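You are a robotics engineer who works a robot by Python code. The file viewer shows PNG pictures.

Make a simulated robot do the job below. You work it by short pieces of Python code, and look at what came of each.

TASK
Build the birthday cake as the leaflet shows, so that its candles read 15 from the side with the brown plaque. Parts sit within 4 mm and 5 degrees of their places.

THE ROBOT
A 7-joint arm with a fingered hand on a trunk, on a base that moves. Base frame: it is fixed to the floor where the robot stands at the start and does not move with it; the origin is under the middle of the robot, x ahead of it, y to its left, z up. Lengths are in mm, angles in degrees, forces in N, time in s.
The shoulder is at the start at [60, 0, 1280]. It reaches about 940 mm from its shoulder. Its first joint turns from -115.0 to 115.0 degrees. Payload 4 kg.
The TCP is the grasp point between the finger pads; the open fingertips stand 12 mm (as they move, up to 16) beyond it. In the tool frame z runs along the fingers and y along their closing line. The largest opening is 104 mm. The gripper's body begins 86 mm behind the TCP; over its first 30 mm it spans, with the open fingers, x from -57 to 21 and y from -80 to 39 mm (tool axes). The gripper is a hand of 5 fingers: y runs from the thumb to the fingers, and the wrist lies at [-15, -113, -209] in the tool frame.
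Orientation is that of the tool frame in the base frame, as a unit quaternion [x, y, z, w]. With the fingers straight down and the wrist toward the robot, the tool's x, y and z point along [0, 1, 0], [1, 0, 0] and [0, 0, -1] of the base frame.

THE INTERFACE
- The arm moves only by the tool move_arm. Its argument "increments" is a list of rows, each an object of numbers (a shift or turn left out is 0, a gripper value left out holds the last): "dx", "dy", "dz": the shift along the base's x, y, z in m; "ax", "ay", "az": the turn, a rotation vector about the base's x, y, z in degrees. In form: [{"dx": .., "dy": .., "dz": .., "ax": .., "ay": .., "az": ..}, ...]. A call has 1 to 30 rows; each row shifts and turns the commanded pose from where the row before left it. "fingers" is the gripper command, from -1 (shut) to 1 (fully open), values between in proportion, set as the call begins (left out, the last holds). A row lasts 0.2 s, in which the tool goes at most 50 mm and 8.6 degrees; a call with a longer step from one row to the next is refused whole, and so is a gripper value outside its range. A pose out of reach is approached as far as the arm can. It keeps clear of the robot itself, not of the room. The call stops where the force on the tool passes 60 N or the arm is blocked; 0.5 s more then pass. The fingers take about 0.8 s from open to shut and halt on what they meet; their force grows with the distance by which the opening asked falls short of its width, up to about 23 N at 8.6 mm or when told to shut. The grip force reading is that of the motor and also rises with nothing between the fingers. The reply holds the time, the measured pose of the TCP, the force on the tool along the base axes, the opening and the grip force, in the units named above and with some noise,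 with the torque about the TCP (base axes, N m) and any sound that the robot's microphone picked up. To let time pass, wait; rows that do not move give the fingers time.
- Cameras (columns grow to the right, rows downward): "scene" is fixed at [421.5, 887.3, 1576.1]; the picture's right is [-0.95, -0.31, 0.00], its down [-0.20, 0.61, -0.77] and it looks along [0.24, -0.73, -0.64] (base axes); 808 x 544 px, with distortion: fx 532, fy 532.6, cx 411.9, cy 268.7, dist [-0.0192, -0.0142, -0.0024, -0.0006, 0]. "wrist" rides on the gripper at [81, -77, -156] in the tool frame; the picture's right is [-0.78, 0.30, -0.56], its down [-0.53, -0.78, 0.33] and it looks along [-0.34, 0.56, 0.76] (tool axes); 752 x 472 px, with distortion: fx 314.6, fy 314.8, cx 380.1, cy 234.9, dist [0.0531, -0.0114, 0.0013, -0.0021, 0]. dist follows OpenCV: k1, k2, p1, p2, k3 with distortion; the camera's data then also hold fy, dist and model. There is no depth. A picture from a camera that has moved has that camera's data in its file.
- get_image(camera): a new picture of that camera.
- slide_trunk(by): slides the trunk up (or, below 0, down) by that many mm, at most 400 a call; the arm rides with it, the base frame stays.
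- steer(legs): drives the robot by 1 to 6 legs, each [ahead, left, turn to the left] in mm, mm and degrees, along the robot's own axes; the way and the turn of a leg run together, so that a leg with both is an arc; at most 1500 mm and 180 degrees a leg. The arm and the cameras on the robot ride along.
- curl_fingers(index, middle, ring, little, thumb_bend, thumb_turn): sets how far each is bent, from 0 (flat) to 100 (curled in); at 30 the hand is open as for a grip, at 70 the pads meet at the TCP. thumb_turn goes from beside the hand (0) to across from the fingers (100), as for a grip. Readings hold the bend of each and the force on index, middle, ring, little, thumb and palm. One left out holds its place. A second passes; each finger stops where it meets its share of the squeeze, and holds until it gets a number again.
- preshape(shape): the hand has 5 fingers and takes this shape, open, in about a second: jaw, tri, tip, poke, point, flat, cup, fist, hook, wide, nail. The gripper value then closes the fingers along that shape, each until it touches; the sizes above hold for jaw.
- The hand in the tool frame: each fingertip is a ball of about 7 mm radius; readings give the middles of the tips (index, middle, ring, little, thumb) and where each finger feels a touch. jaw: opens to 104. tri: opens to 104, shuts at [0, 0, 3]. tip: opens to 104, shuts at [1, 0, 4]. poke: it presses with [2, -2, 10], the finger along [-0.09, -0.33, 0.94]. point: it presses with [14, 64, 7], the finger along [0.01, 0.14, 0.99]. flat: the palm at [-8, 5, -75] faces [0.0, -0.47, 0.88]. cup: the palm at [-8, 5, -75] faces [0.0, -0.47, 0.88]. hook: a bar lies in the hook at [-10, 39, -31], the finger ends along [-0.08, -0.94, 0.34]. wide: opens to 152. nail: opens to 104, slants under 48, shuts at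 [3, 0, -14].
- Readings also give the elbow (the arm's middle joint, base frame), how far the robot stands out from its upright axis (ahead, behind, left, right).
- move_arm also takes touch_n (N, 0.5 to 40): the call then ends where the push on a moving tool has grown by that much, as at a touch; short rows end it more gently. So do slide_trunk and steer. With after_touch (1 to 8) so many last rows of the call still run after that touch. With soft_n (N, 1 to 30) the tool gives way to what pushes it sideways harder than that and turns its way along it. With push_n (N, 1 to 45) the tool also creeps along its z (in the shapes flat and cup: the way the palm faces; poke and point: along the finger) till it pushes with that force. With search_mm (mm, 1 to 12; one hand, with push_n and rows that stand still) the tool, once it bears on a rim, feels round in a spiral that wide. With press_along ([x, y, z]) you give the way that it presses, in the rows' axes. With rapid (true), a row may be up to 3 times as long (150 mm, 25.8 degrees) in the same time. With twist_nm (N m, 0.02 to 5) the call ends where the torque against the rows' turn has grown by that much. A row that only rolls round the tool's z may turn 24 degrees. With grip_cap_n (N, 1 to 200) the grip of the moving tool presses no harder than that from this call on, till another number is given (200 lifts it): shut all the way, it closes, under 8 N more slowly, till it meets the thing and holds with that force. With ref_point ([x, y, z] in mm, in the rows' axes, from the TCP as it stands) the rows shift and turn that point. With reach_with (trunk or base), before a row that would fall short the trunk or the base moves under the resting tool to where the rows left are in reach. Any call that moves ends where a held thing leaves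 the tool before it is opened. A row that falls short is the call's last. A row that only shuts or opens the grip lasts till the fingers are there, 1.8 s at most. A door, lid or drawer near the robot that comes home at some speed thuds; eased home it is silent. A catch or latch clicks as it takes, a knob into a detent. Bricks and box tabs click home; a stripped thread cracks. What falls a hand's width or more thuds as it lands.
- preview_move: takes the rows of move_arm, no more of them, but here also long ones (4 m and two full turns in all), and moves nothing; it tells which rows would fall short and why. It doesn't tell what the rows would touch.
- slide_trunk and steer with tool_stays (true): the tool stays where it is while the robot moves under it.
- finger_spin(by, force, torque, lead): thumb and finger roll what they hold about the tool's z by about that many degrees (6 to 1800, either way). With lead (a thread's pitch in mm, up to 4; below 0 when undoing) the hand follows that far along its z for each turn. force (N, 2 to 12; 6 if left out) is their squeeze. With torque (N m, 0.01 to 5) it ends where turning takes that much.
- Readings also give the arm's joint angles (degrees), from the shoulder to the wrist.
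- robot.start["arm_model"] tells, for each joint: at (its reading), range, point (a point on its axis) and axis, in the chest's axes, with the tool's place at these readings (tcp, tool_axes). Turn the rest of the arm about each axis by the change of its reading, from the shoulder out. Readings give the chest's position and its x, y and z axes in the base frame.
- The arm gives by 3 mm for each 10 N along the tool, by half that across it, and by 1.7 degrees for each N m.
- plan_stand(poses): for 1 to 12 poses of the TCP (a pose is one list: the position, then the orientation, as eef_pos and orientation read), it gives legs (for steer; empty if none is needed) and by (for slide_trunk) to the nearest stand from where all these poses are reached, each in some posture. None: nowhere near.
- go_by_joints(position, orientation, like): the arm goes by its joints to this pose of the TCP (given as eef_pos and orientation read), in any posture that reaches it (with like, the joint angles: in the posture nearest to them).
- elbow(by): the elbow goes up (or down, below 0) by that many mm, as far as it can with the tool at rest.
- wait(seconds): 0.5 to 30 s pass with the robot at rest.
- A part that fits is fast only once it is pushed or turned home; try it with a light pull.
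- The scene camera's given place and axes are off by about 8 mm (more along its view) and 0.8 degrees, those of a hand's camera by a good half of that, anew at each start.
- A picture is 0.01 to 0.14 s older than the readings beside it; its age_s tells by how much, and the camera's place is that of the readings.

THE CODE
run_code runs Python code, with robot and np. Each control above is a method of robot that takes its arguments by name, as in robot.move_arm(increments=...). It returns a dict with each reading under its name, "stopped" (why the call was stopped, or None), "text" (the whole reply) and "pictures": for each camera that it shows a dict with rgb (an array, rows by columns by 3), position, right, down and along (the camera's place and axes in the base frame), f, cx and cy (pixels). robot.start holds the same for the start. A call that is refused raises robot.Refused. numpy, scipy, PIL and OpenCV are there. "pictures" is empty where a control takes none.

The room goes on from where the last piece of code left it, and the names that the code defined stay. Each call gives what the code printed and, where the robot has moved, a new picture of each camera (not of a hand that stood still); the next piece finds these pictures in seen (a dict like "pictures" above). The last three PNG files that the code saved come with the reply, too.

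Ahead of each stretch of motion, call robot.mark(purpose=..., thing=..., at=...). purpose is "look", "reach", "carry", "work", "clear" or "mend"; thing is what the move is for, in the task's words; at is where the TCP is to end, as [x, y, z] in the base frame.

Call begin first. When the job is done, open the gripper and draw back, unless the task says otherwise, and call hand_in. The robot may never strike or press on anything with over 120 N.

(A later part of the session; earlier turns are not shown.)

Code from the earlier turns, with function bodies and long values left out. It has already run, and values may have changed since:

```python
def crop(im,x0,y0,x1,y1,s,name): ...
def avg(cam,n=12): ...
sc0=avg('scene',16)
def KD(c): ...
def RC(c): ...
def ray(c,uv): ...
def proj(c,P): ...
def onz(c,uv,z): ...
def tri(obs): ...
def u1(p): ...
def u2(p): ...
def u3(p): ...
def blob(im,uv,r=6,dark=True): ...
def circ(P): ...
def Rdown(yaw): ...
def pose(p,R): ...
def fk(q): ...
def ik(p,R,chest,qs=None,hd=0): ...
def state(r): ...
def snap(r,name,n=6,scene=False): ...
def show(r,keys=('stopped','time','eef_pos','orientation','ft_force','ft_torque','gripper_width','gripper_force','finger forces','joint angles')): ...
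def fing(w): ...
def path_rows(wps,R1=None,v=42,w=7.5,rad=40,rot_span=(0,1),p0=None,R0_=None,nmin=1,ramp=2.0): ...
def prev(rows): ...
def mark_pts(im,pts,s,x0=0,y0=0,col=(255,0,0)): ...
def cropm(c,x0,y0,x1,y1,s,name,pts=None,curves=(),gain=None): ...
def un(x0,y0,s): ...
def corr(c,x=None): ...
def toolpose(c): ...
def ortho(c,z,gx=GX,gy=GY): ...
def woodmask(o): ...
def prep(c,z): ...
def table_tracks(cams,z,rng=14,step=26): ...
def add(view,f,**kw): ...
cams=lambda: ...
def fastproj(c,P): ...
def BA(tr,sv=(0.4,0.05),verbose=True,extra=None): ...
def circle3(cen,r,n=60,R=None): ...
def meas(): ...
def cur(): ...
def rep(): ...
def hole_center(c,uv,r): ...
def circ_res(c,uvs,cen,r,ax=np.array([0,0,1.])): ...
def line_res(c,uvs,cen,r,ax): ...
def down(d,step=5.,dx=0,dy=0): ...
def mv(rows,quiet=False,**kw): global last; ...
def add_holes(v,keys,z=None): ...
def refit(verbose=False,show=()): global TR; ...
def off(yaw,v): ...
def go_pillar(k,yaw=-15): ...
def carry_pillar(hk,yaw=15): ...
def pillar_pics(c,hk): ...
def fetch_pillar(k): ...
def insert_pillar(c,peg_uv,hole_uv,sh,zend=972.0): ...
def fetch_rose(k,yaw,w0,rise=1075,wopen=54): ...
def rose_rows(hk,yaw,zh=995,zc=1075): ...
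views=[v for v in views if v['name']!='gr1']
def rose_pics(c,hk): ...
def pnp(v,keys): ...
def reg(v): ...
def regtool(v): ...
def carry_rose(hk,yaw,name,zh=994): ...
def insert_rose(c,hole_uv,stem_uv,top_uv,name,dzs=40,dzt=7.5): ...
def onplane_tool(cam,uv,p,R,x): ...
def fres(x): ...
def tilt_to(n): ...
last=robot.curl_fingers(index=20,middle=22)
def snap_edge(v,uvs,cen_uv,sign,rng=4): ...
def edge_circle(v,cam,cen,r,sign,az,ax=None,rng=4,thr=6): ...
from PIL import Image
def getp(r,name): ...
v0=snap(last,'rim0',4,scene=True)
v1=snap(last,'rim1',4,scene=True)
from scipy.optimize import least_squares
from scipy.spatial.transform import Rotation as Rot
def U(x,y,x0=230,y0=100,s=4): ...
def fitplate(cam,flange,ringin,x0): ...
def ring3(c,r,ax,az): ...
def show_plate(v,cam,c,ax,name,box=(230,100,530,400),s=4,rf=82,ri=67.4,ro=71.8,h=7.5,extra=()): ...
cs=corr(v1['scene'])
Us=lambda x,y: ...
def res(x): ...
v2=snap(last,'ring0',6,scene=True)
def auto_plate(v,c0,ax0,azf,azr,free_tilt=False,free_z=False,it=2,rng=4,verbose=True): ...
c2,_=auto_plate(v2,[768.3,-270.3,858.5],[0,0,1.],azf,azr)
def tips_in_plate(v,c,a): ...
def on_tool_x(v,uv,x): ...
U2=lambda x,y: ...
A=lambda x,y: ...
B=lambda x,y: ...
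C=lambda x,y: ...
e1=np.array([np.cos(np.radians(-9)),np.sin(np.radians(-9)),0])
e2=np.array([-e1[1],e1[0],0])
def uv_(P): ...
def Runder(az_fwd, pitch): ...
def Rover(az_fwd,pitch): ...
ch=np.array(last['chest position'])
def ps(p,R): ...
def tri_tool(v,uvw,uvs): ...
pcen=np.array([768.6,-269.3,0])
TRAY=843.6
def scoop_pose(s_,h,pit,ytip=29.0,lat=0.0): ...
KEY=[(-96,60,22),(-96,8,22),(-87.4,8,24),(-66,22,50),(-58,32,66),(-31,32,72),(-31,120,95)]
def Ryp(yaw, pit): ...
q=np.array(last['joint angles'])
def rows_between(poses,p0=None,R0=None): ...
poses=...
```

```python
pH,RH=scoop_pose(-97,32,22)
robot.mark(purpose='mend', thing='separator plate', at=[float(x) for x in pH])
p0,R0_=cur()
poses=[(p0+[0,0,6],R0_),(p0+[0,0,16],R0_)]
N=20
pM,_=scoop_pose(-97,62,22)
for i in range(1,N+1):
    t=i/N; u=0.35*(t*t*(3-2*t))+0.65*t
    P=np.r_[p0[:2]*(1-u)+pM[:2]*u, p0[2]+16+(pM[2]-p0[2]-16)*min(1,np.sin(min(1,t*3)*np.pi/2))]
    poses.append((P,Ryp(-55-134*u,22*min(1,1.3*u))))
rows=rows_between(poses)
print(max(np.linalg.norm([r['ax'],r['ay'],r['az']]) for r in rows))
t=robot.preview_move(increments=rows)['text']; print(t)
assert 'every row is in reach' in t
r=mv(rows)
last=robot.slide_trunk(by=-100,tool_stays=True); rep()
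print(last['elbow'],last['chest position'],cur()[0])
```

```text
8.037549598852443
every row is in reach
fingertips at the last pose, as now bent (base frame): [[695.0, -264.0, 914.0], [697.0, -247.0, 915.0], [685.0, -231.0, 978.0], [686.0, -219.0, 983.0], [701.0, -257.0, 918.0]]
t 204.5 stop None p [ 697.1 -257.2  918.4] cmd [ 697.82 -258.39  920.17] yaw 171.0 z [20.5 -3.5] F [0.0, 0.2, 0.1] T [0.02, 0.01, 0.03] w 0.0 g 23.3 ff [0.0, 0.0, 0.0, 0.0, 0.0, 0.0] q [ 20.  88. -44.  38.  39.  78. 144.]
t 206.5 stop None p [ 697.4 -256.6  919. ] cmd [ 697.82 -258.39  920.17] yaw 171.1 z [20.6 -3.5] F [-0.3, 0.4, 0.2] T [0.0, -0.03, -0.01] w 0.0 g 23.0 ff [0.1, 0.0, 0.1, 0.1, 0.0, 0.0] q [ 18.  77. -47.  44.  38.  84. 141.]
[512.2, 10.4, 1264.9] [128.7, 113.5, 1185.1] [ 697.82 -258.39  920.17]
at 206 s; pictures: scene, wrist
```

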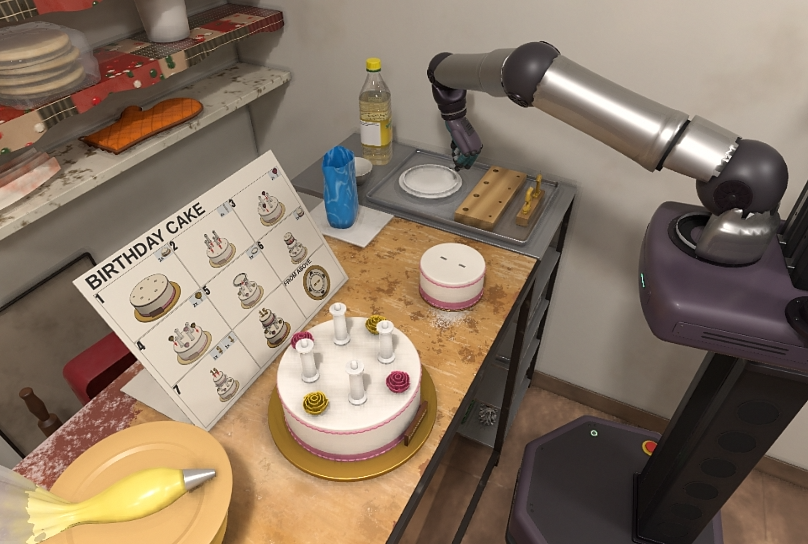

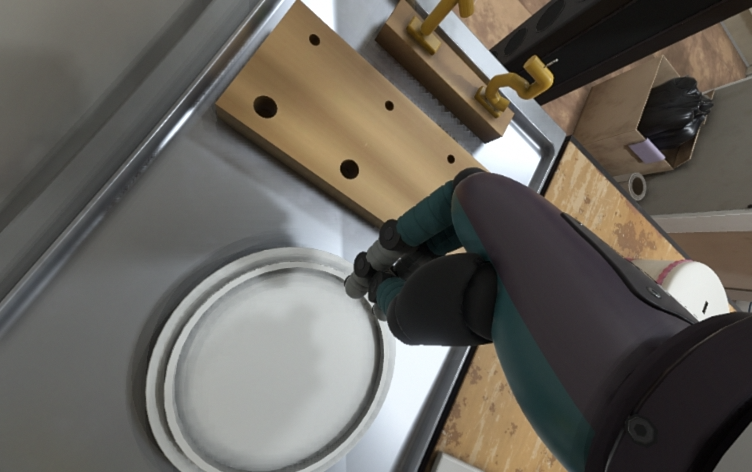

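```python
v5=snap(last,'sc_hover',6,scene=True)
c5,a5=auto_plate(v5,[768.6,-269.3,859.5],[0,0,1.],np.r_[np.arange(-160,-30,5),np.arange(60,140,5)],np.r_[np.arange(-160,-20,5),np.arange(50,140,5)],True,True,it=3)
show_plate(v5,corr(v5),c5,a5,'a.png',box=(120,200,440,472),h=7)
for uv in [(217,104),(300,163),(375,216)]:
    P=onz(corr(v5),np.array(uv,float),869); print('block edge',np.round([(P-c5)@e1,(P-c5)@e2],1))
cropm(v5['scene'],380,130,500,220,10,'b.png')
print(last['fingertips'],last['bend'])
```

```text
code73:9: RuntimeWarning: invalid value encountered in sqrt
  a[2]=np.sqrt(1-a[0]**2-a[1]**2); return cc,a
n 27 46 c [ 765.8 -270.7  858.5] ax [-0.01 -0.01  1.  ] tilt 1.1 az -139 rms 0.34
block edge [-120.9 -129.8]
block edge [-120.6  -70.7]
block edge [-120.4   -4.9]
[[10.7, -1.8, 1.5], [-10.0, -6.4, -1.6], [-24.5, -3.2, -65.0], [-36.4, -4.5, -70.4], [2.4, 8.6, -3.6]] [72.0, 75.0, 100.0, 100.0, 80.0, 100.0]
at 206 s; pictures: a.png, b.png
```

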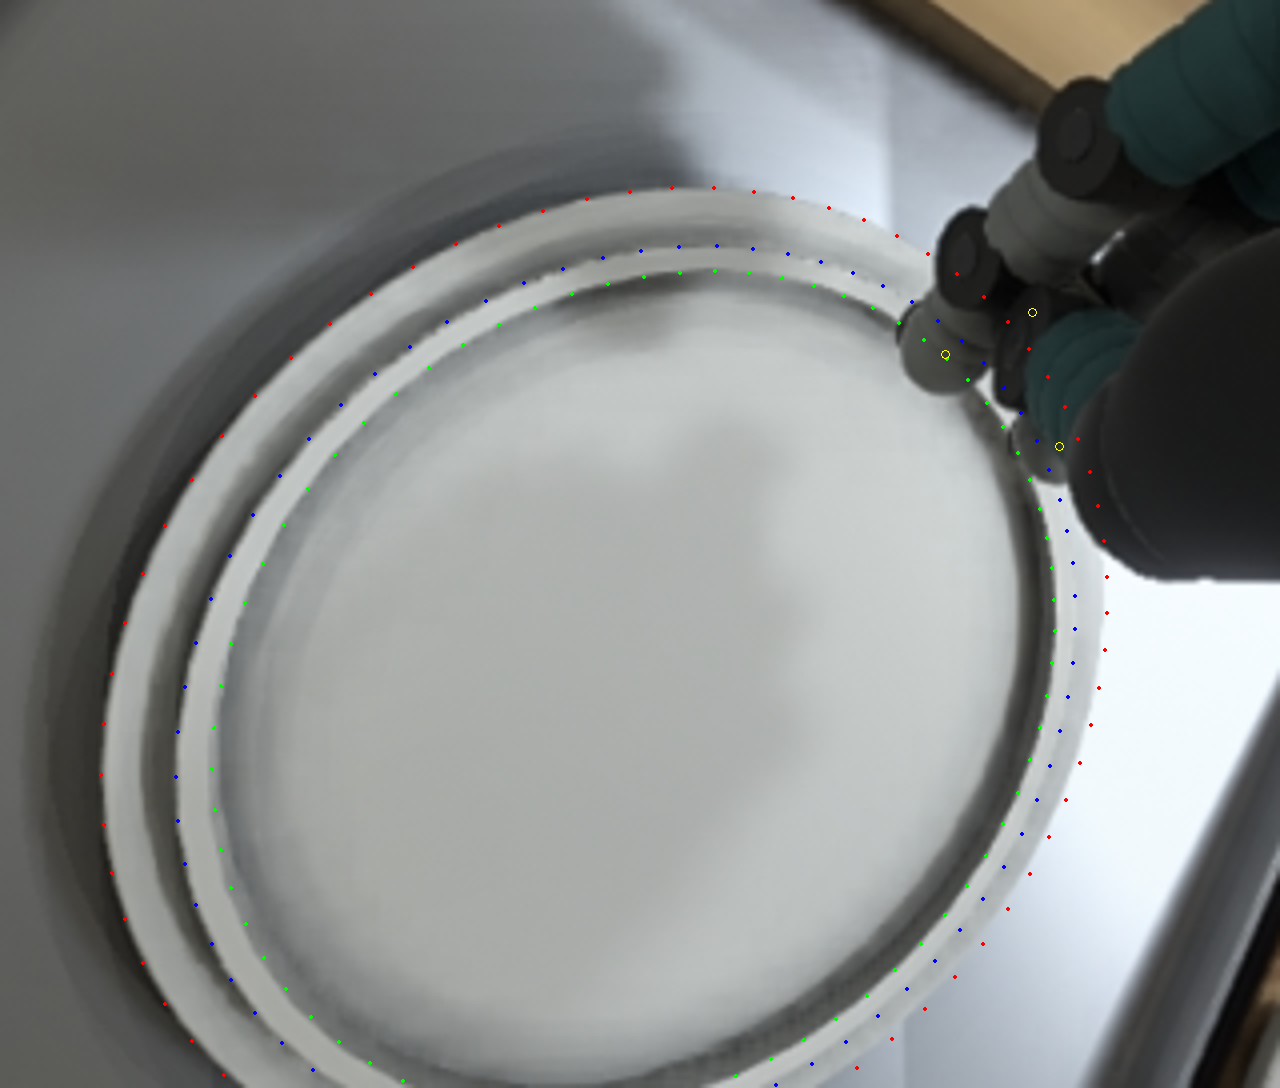

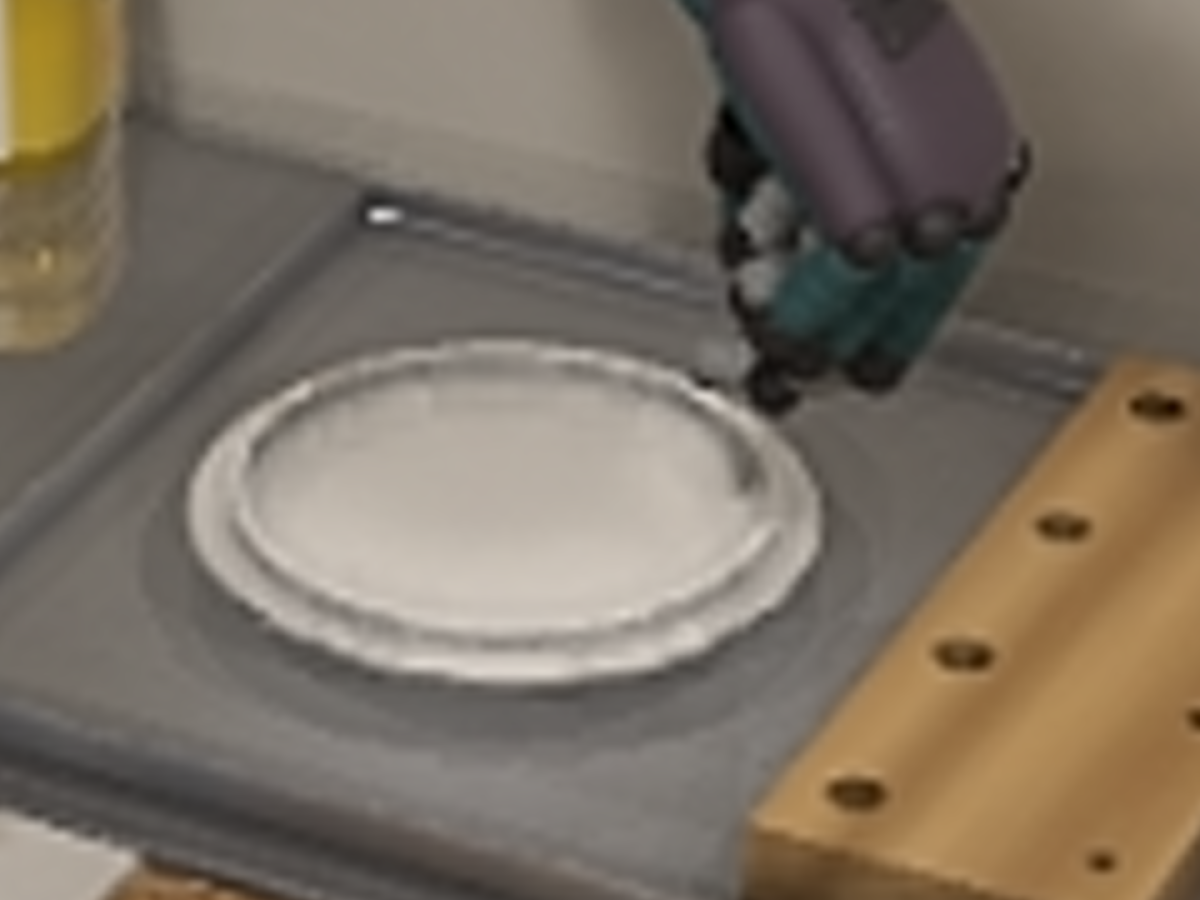

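```python
v5b=snap(last,'sc_hover2',16,scene=True)
ims=[]
for vv in (sc0,v2['scene'],v5b['scene']):
    im=np.asarray(vv['rgb'],float)[175:210,392:468]
    im=np.clip((im-50)*255/(190-50),0,255).astype(np.uint8)
    ims.append(np.asarray(Image.fromarray(im).resize((76*16,35*16),Image.BICUBIC)))
Image.fromarray(np.vstack(ims)).save('a.png')
for nm,vv,c_ in (('v2',v2,c2),('v5',v5b,c5+[0,3,0])):
    e=edge_circle(vv['scene'],cs,c_-[0,0,1.5],82,-1,np.arange(-10,220,5),rng=3)
    s_=least_squares(lambda x:circ_res(cs,e,np.r_[x,857.0],82),c_[:2],loss='soft_l1',f_scale=0.5); print(nm,s_.x,len(e))
```

```text
v2 [ 768.66 -271.52] 46
v5 [ 764.72 -269.96] 46
at 206 s; pictures: a.png
```

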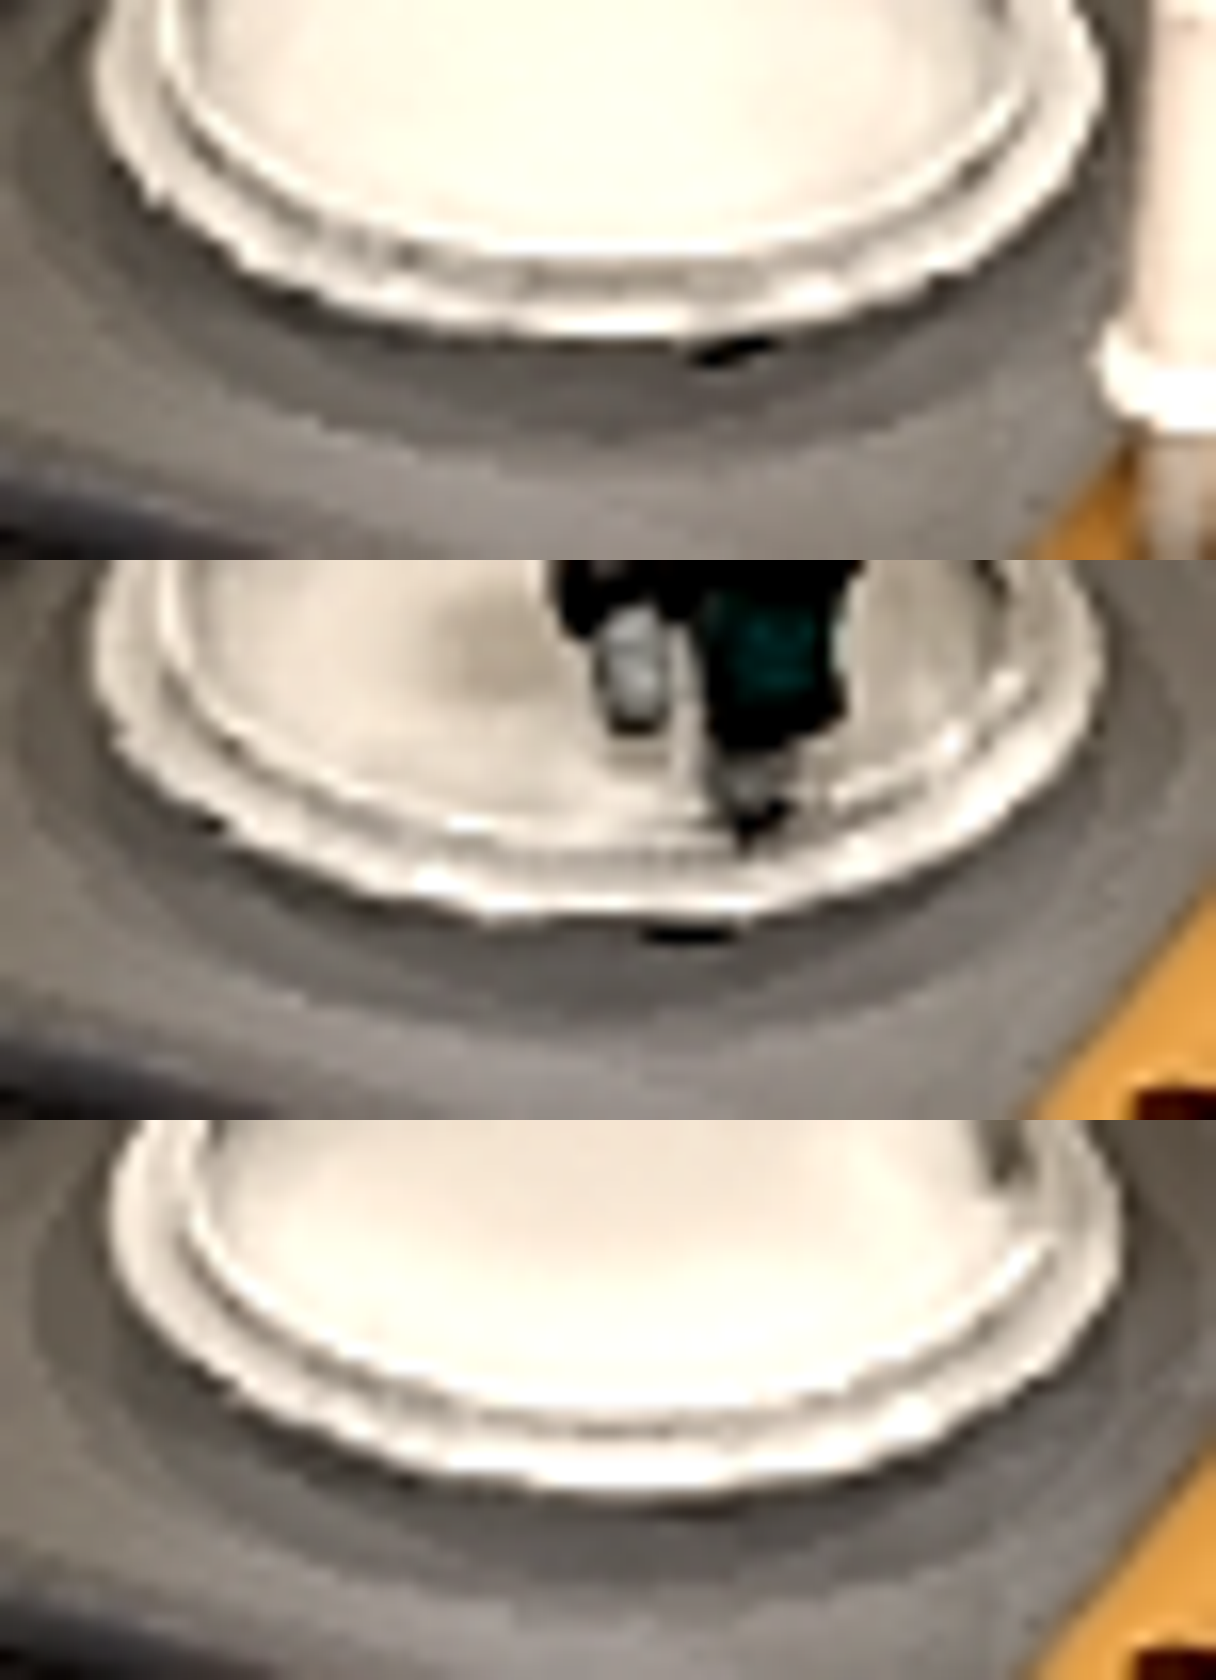

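```python
pcen=np.array([765.3,-270.2,0]); TRAY=843.0
YT=35.3
p1,R1=scoop_pose(-93.5,24,19,YT); p2,_=scoop_pose(-93.5,8,19,YT)
robot.mark(purpose='reach', thing='separator plate', at=[float(x) for x in p2])
p0,R0_=cur()
poses=[(p0+(p1-p0)*np.array([min(1,u*1.6),min(1,u*1.6),u]),Runder(-9,22-3*u)) for u in (0.06,0.2,0.42,0.66,0.88,1.0)]
r=mv(rows_between(poses),fingers=fing(56),grip_cap_n=20)
print(last['fingertips'])
v6=snap(last,'sc_h2',6,scene=True)
c6,a6=auto_plate(v6,c5,[0,0,1.],np.r_[np.arange(-160,-50,5),np.arange(70,140,5)],np.r_[np.arange(-160,-40,5),np.arange(60,140,5)],False,True,it=3)
tips_in_plate(v6,c6,a6)
show_plate(v6,corr(v6),c6,a6,'a.png',box=(80,100,500,472),s=3,h=7)
cropm(v6['scene'],380,130,500,220,10,'b.png')
```

```text
t 208.1 stop None p [ 704.5 -258.9  880.4] cmd [ 704.58 -260.89  882.27] yaw 171.1 z [18.3 -3. ] F [0.2, 0.4, 0.5] T [-0.01, 0.01, 0.03] w 55.8 g 0.2 ff [0.0, 0.1, 0.0, 0.1, 0.0, 0.0] q [ 21.  84. -46.  34.  38.  87. 145.]
[[9.2, 35.5, 4.1], [-10.1, 34.7, 3.0], [-25.3, -7.3, -55.5], [-36.3, -8.2, -60.2], [0.2, -35.3, 2.8]]
n 22 30 c [ 765.9 -270.4  859.4] ax [0 0 1] tilt 0.0 az 0 rms 0.3
i [ 91.3 176.1   7.2] | m [ 91.2 163.9   8.4] | t [ 24.4 169.1  31.4] | 
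 plate in tool [  0.9 -48.1  40.5] [ 0.   -0.33 -0.95]
at 208 s; pictures: scene, wrist, a.png, b.png
```

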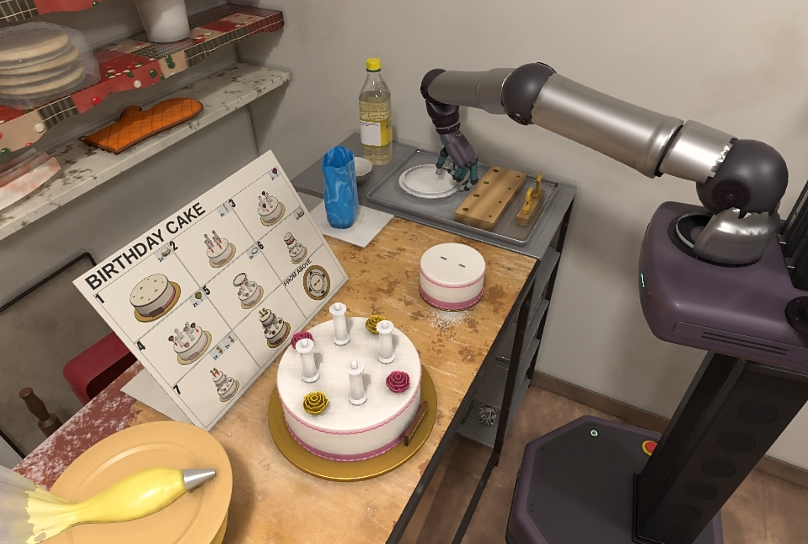

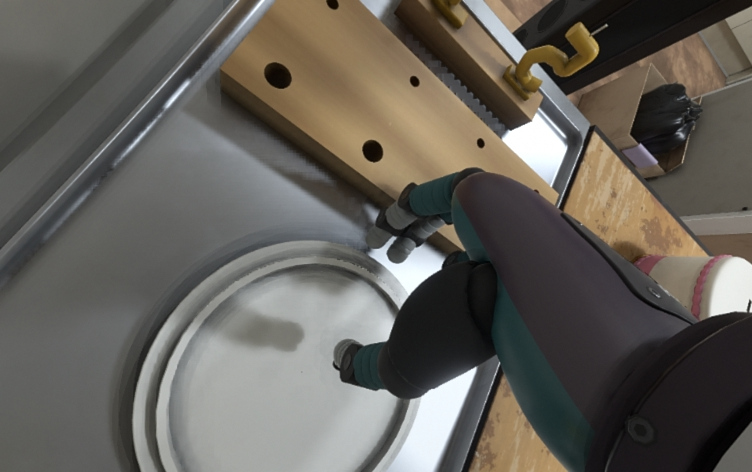

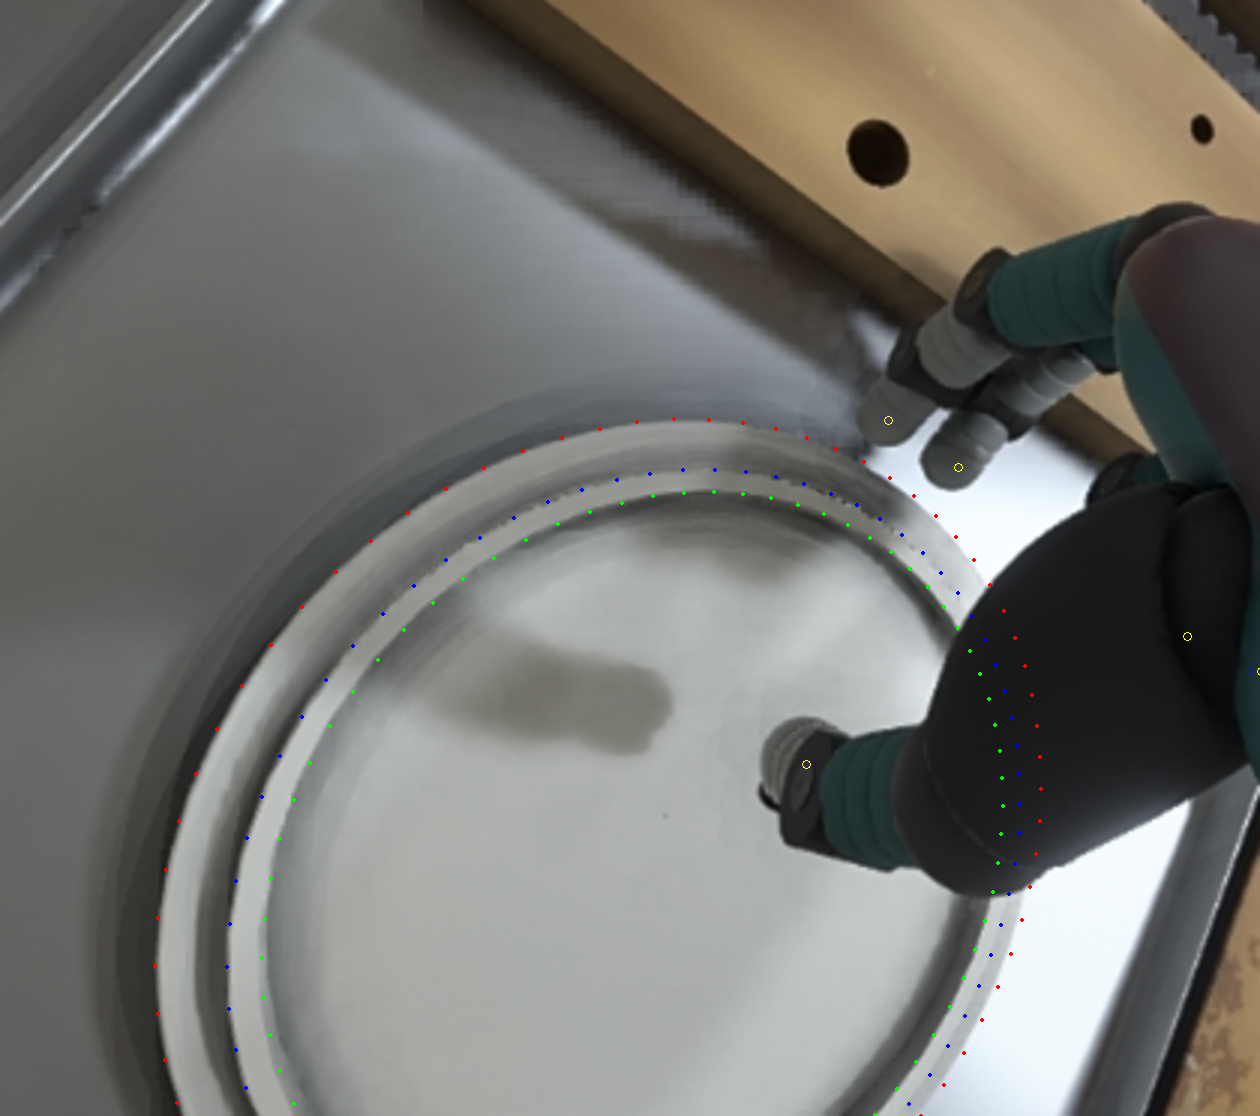

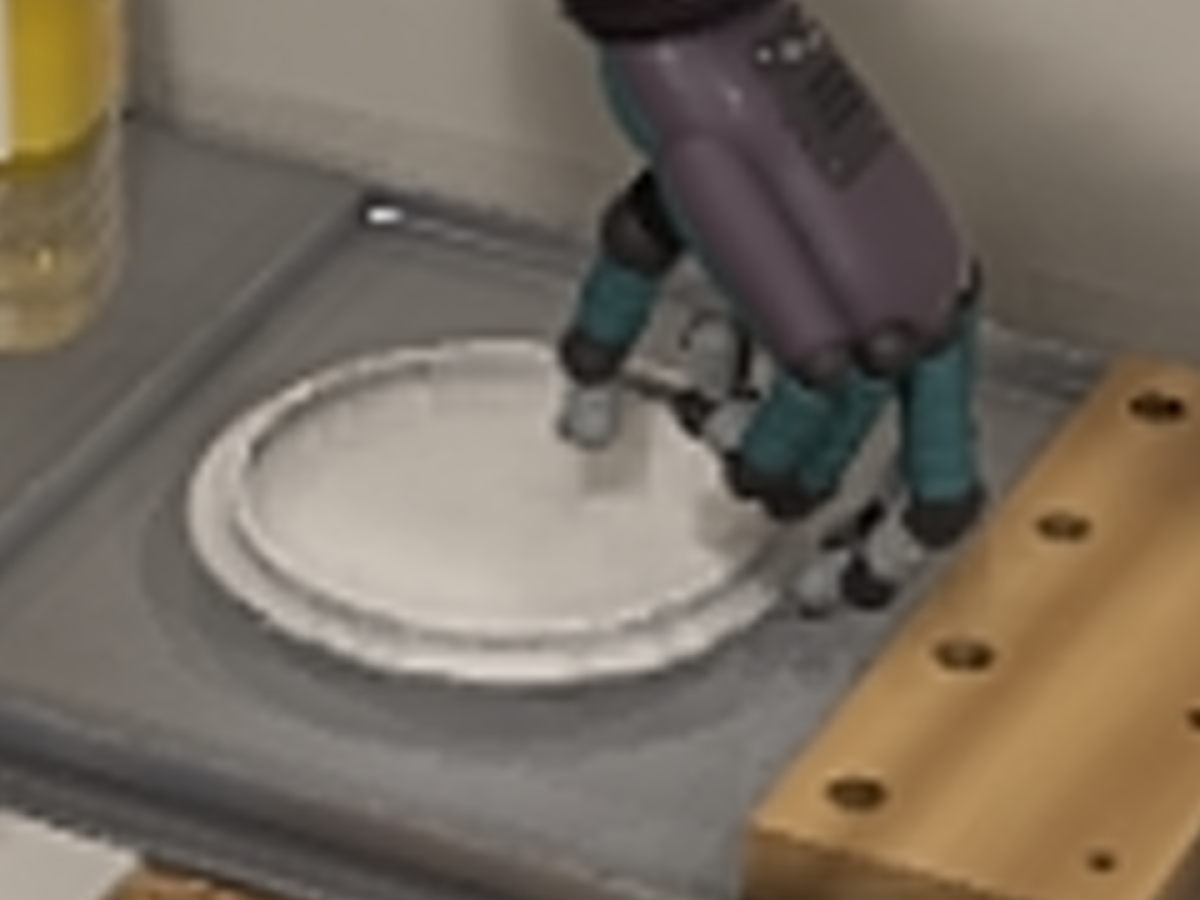

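```python
rows=[dict(dx=-0.001*e1[0],dy=-0.001*e1[1]-0.001,dz=-0.004),dict(dz=-0.005),dict(dz=-0.003)]+[dict(dz=-0.0015)]*6
r=mv(rows,touch_n=1.5)
v7=snap(last,'sc_low',6,scene=True)
c7,a7=auto_plate(v7,c6,[0,0,1.],np.r_[np.arange(-160,-70,4),np.arange(80,140,4)],np.r_[np.arange(-160,-60,4),np.arange(70,140,4)],False,True,it=3)
tips_in_plate(v7,c7,a7)
p,R=cur(); print(p+R.apply([-0.3,YT,3.6]))
show_plate(v7,corr(v7),c7,a7,'a.png',box=(180,150,480,400),s=4,h=7)
cropm(v7['scene'],380,130,500,220,10,'b.png')
```

```text
t 209.5 stop stopped in row 5: the force on the tool changed by as much as was asked; the commanded pose now lies on the row's line, as far along as the tool got p [ 703.2 -260.6  871.9] cmd [ 703.6  -261.73  871.93] yaw 170.9 z [18.3 -3. ] F [0.4, 0.4, -0.2] T [-0.02, 0.04, 0.03] w 55.6 g 0.0 ff [0.1, 0.9, 0.0, 0.1, 0.0, 0.0] q [ 21.  85. -46.  33.  38.  87. 145.]
   | touch: [-, [-8.9, 56.9, -17.2], -, -, -]
   | stopped in row 5: the force on the tool changed by as much as was asked; the commanded pose now lies on the row's line, as far along as the tool got
n 23 33 c [ 765.6 -270.1  859. ] ax [0 0 1] tilt 0.0 az 0 rms 0.28
i [ 91.9 176.8  -2.8] | m [ 90.9 165.1  -2.3] | t [ 24.9 171.7  21.5] | 
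 plate in tool [ -0.2 -51.9  31.3] [ 0.   -0.33 -0.94]
[ 671.83 -256.4   857.03]
at 209 s; pictures: scene, wrist, a.png, b.png
```

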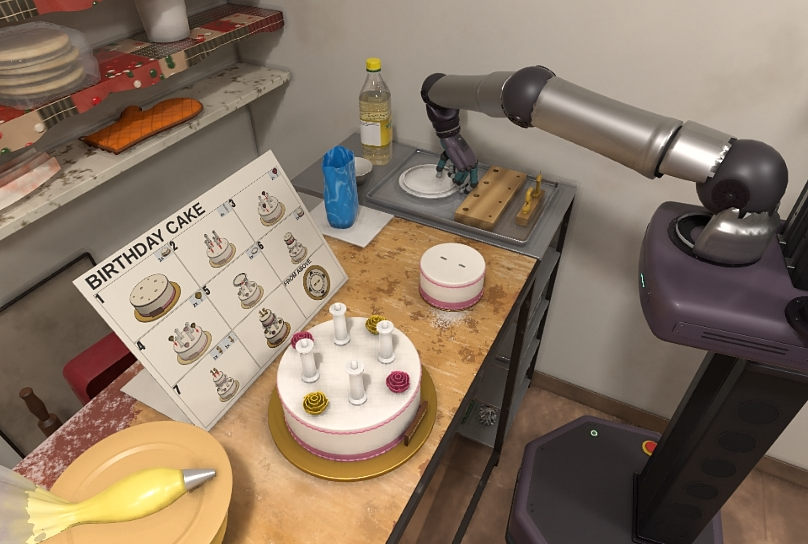

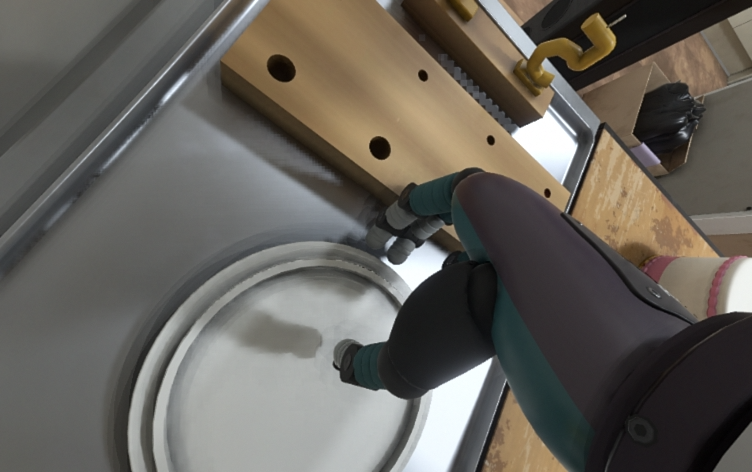

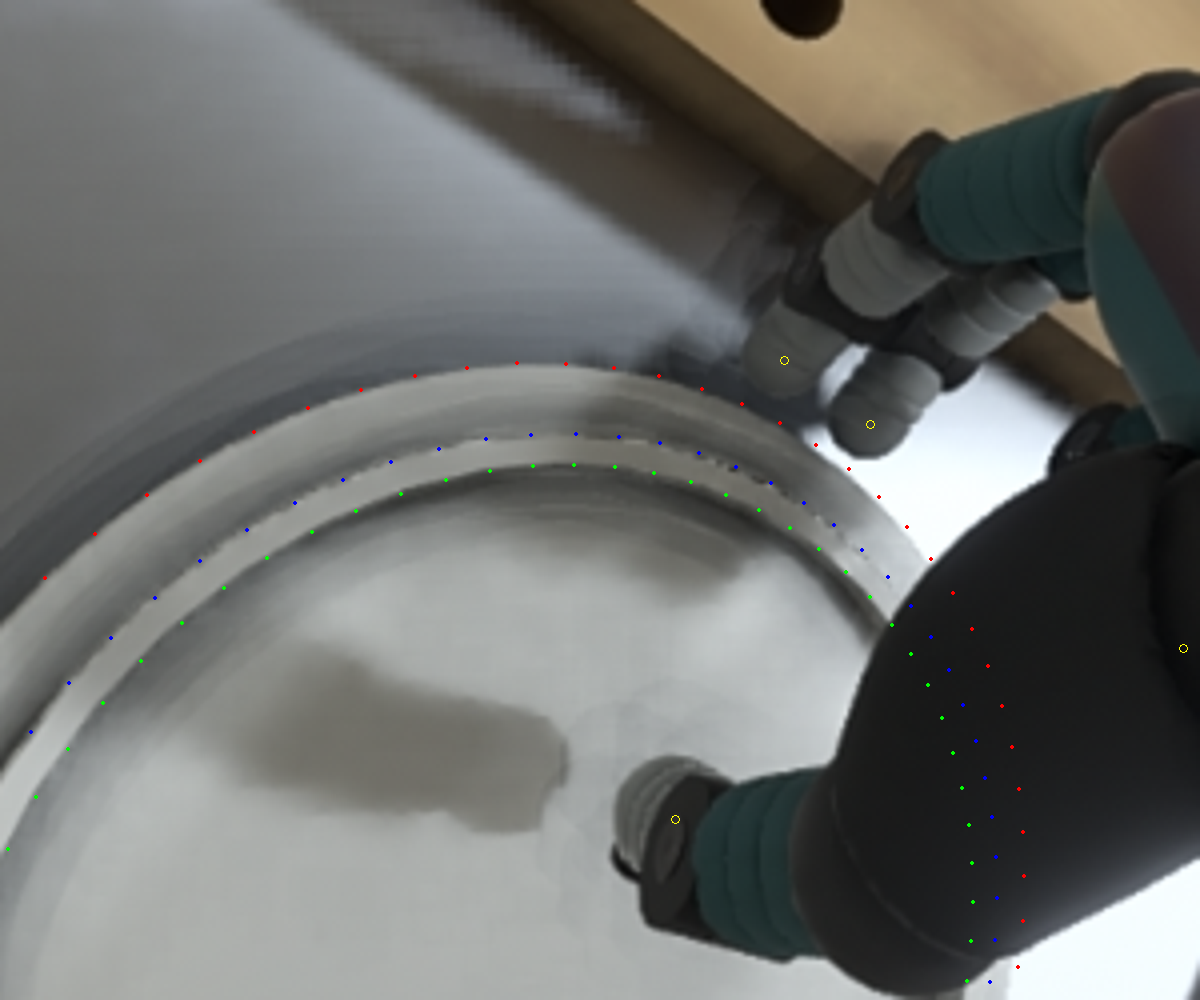

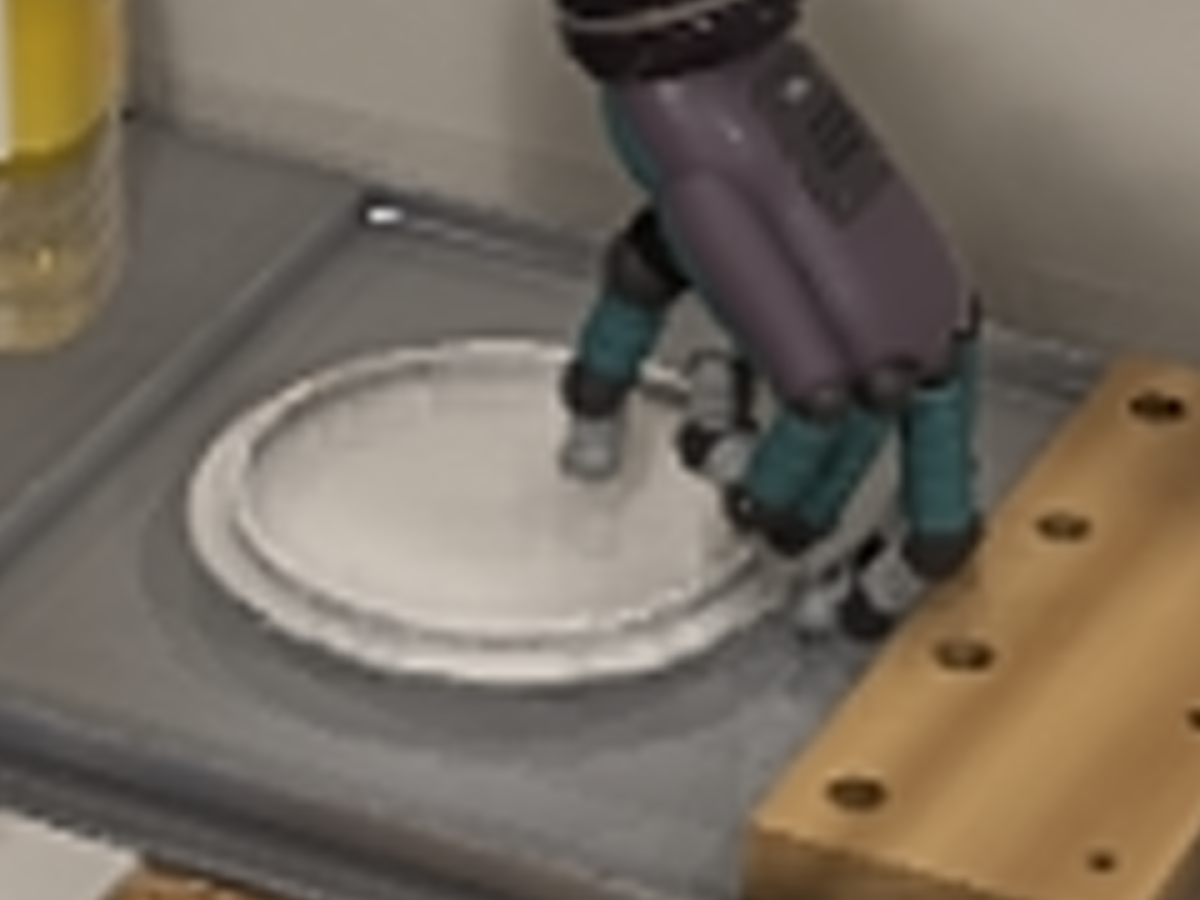

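```python
def tipnow(y=None):
    p,R=cur(); t=p+R.apply([-0.3,YT if y is None else y,3.6]); return np.round([(t-pcen)@e1,(t-pcen)@e2,t[2]-TRAY],1)
def scoop_pose(s_,h,pit,ytip=None,lat=0.0):
    R=Runder(-9,pit); tip=pcen+e1*s_+e2*lat+np.array([0,0,TRAY+h])
    return tip-R.apply([-0.3,YT if ytip is None else ytip,3.6]),R
s0,lat0,h0=tipnow(); print(s0,lat0,h0)
seq=[(s0+3,h0-0.5,19),(s0+7,h0-2.5,20),(s0+11,h0-4.3,22),(s0+15,h0-5,24),(s0+19,h0-5,26),(s0+22,h0-5,28),(s0+25,h0-5,30),(s0+27,h0-5,31),(s0+29,h0-5,32),(s0+31,h0-5,32),(s0+33,h0-5,32),(s0+35,h0-5,32)]
poses=[scoop_pose(*k,lat=lat0) for k in seq]
robot.mark(purpose='work', thing='separator plate', at=[float(x) for x in poses[-1][0]])
r=mv(rows_between(poses),touch_n=2.0)
print(tipnow(),last['fingertips'])
v8=snap(last,'sc_lip',6,scene=True)
AF=np.r_[np.arange(-170,-70,4),np.arange(80,130,4)]; AR=np.r_[np.arange(-170,-60,4),np.arange(70,130,4)]
adv=tipnow()[0]-s0-2
c8,a8=auto_plate(v8,c7+e1*adv,[0,0,1.],np.arange(-170,-70,4),AR,True,True,it=4,rng=6)
tips_in_plate(v8,c8,a8); print('moved',np.round([(c8-c7)@e1,(c8-c7)@e2],1))
show_plate(v8,corr(v8),c8,a8,'a.png',box=(60,150,480,472),s=3,h=7)
cropm(v8['scene'],370,130,490,220,10,'b.png')
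```

```text
-94.5 -1.0 14.0
t 212.3 stop None p [ 733.4 -266.1  873.6] cmd [ 734.01 -266.56  873.76] yaw 170.7 z [29.6 -4.9] F [0.3, -0.3, 0.7] T [-0.02, 0.03, -0.02] w 56.0 g 0.1 ff [0.4, 0.2, 0.0, 0.1, 0.1, 0.0] q [ 19.  80. -43.  44.  43.  72. 141.]
   | touch: [[6.0, 34.5, 9.4], -, -, -, -]
[-59.5  -1.    9. ] [[9.2, 35.5, 4.1], [-8.3, 34.9, 4.5], [-25.3, -7.3, -55.5], [-35.8, -8.5, -61.3], [-0.6, -36.8, 3.3]]
n 25 34 c [ 793.9 -276.4  857.2] ax [-0.03 -0.01  1.  ] tilt 1.8 az -152 rms 0.24
i [ 86.5 176.3  -3.6] | m [ 85.9 164.6  -4. ] | t [ 24.1 165.5  33.3] | 
 plate in tool [  1.  -40.7  44.2] [ 0.02 -0.5  -0.86]
moved [29.  -1.8]
at 212 s; pictures: scene, wrist, a.png, b.png
```

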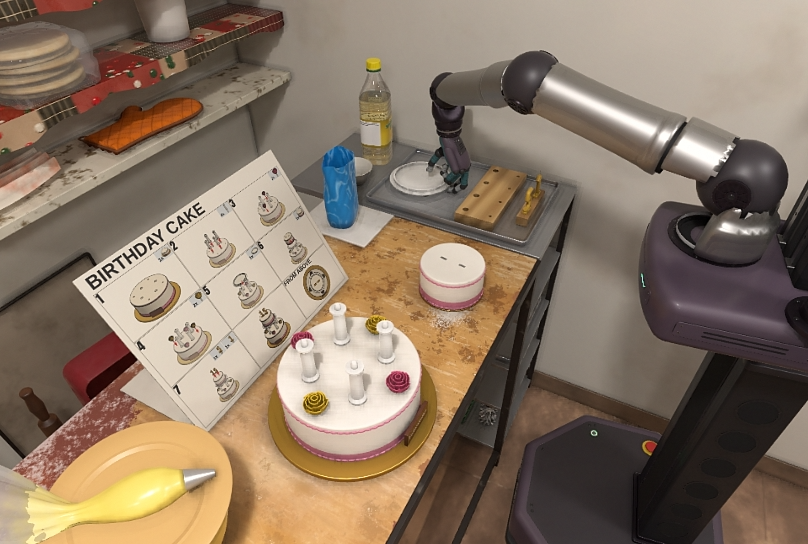

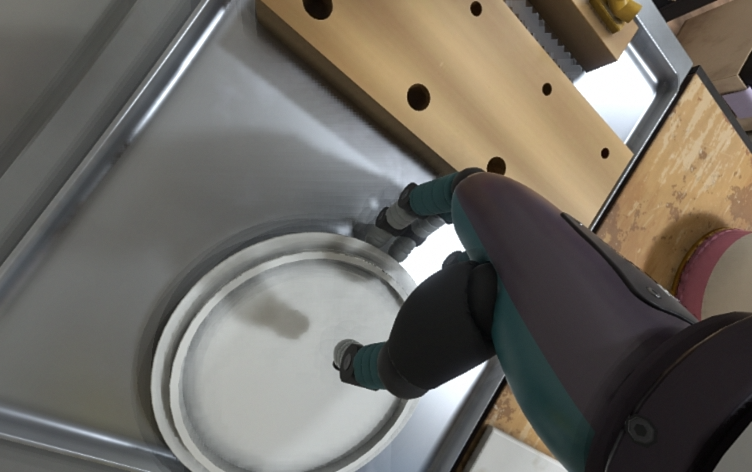

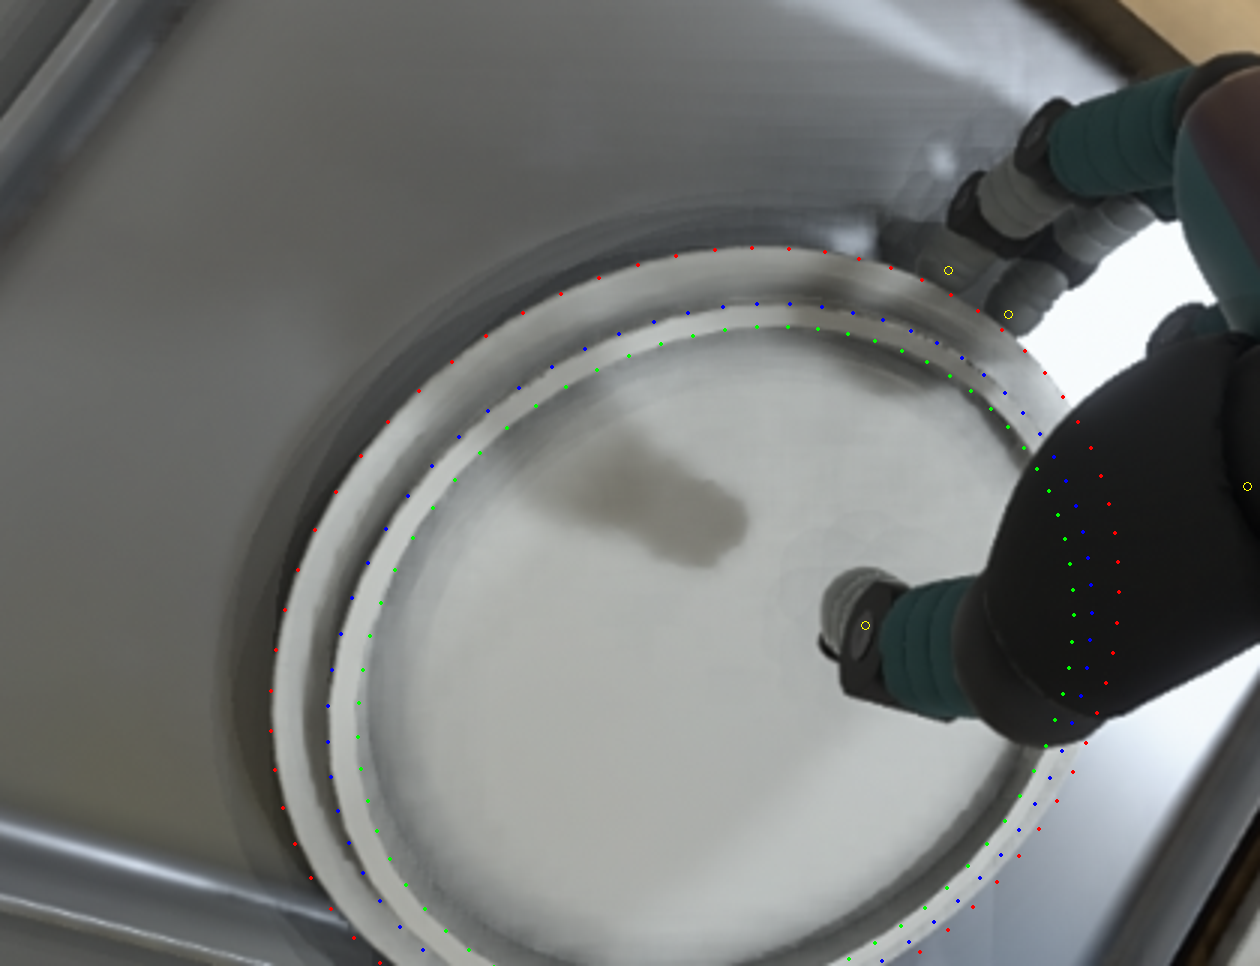

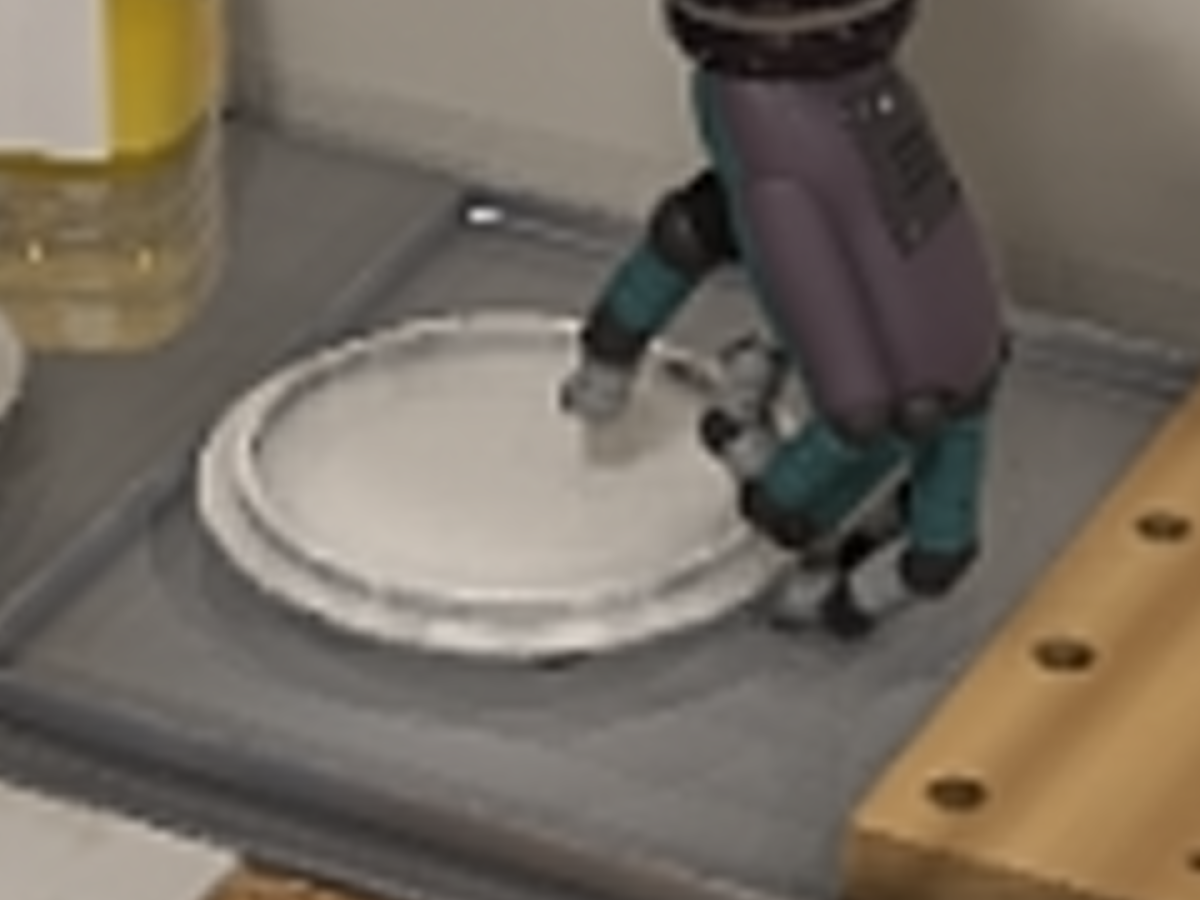

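```python
s1,lat0,h1=tipnow()
seq=[(s1+2,h1-0.5,32),(s1+4,h1-1.0,32)]+[(s1+4+2.5*i,h1-1.0,32) for i in range(1,14)]
poses=[scoop_pose(*k,lat=lat0) for k in seq]
r=mv(rows_between(poses),touch_n=2.0)
print(tipnow(),last['fingertips'])
v9=snap(last,'sc_lip2',6,scene=True)
adv=tipnow()[0]-s1
AR=np.r_[np.arange(-175,-50,4),np.arange(10,130,4)]
c9,a9=auto_plate(v9,c8+e1*adv,a8,np.arange(-170,-70,4),AR,True,True,it=4,rng=6)
tips_in_plate(v9,c9,a9); print('moved',np.round([(c9-c7)@e1,(c9-c7)@e2],1))
show_plate(v9,corr(v9),c9,a9,'a.png',box=(60,150,480,472),s=3,h=7)
cropm(v9['scene'],360,130,480,220,10,'b.png')
```

```text
t 213.6 stop stopped in row 4: the force on the tool changed by as much as was asked; the commanded pose now lies on the row's line, as far along as the tool got p [ 737.7 -265.3  873.2] cmd [ 737.35 -267.09  872.91] yaw 170.7 z [29.6 -4.9] F [0.3, -0.3, -0.9] T [-0.01, 0.03, 0.02] w 56.0 g 0.1 ff [0.3, 0.1, 0.0, 0.1, 0.0, 0.1] q [ 20.  81. -43.  42.  43.  73. 141.]
   | touch: [[4.9, 36.4, 11.4], -, -, -, -]
   | stopped in row 4: the force on the tool changed by as much as was asked; the commanded pose now lies on the row's line, as far along as the tool got
[-56.1  -1.    8.2] [[8.8, 34.5, 4.4], [-8.3, 34.9, 4.5], [-25.3, -7.3, -55.5], [-35.8, -8.5, -61.3], [-0.6, -36.8, 3.3]]
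n 24 43 c [ 799.3 -277.3  858.7] ax [-0.02 -0.01  1.  ] tilt 1.4 az -149 rms 0.32
i [ 87.3 175.8  -5. ] | m [ 87.8 164.6  -5.5] | t [ 26.3 165.4  32.2] | 
 plate in tool [  1.4 -42.9  44.4] [ 0.01 -0.51 -0.86]
moved [34.4 -1.8]
at 214 s; pictures: scene, wrist, a.png, b.png
```

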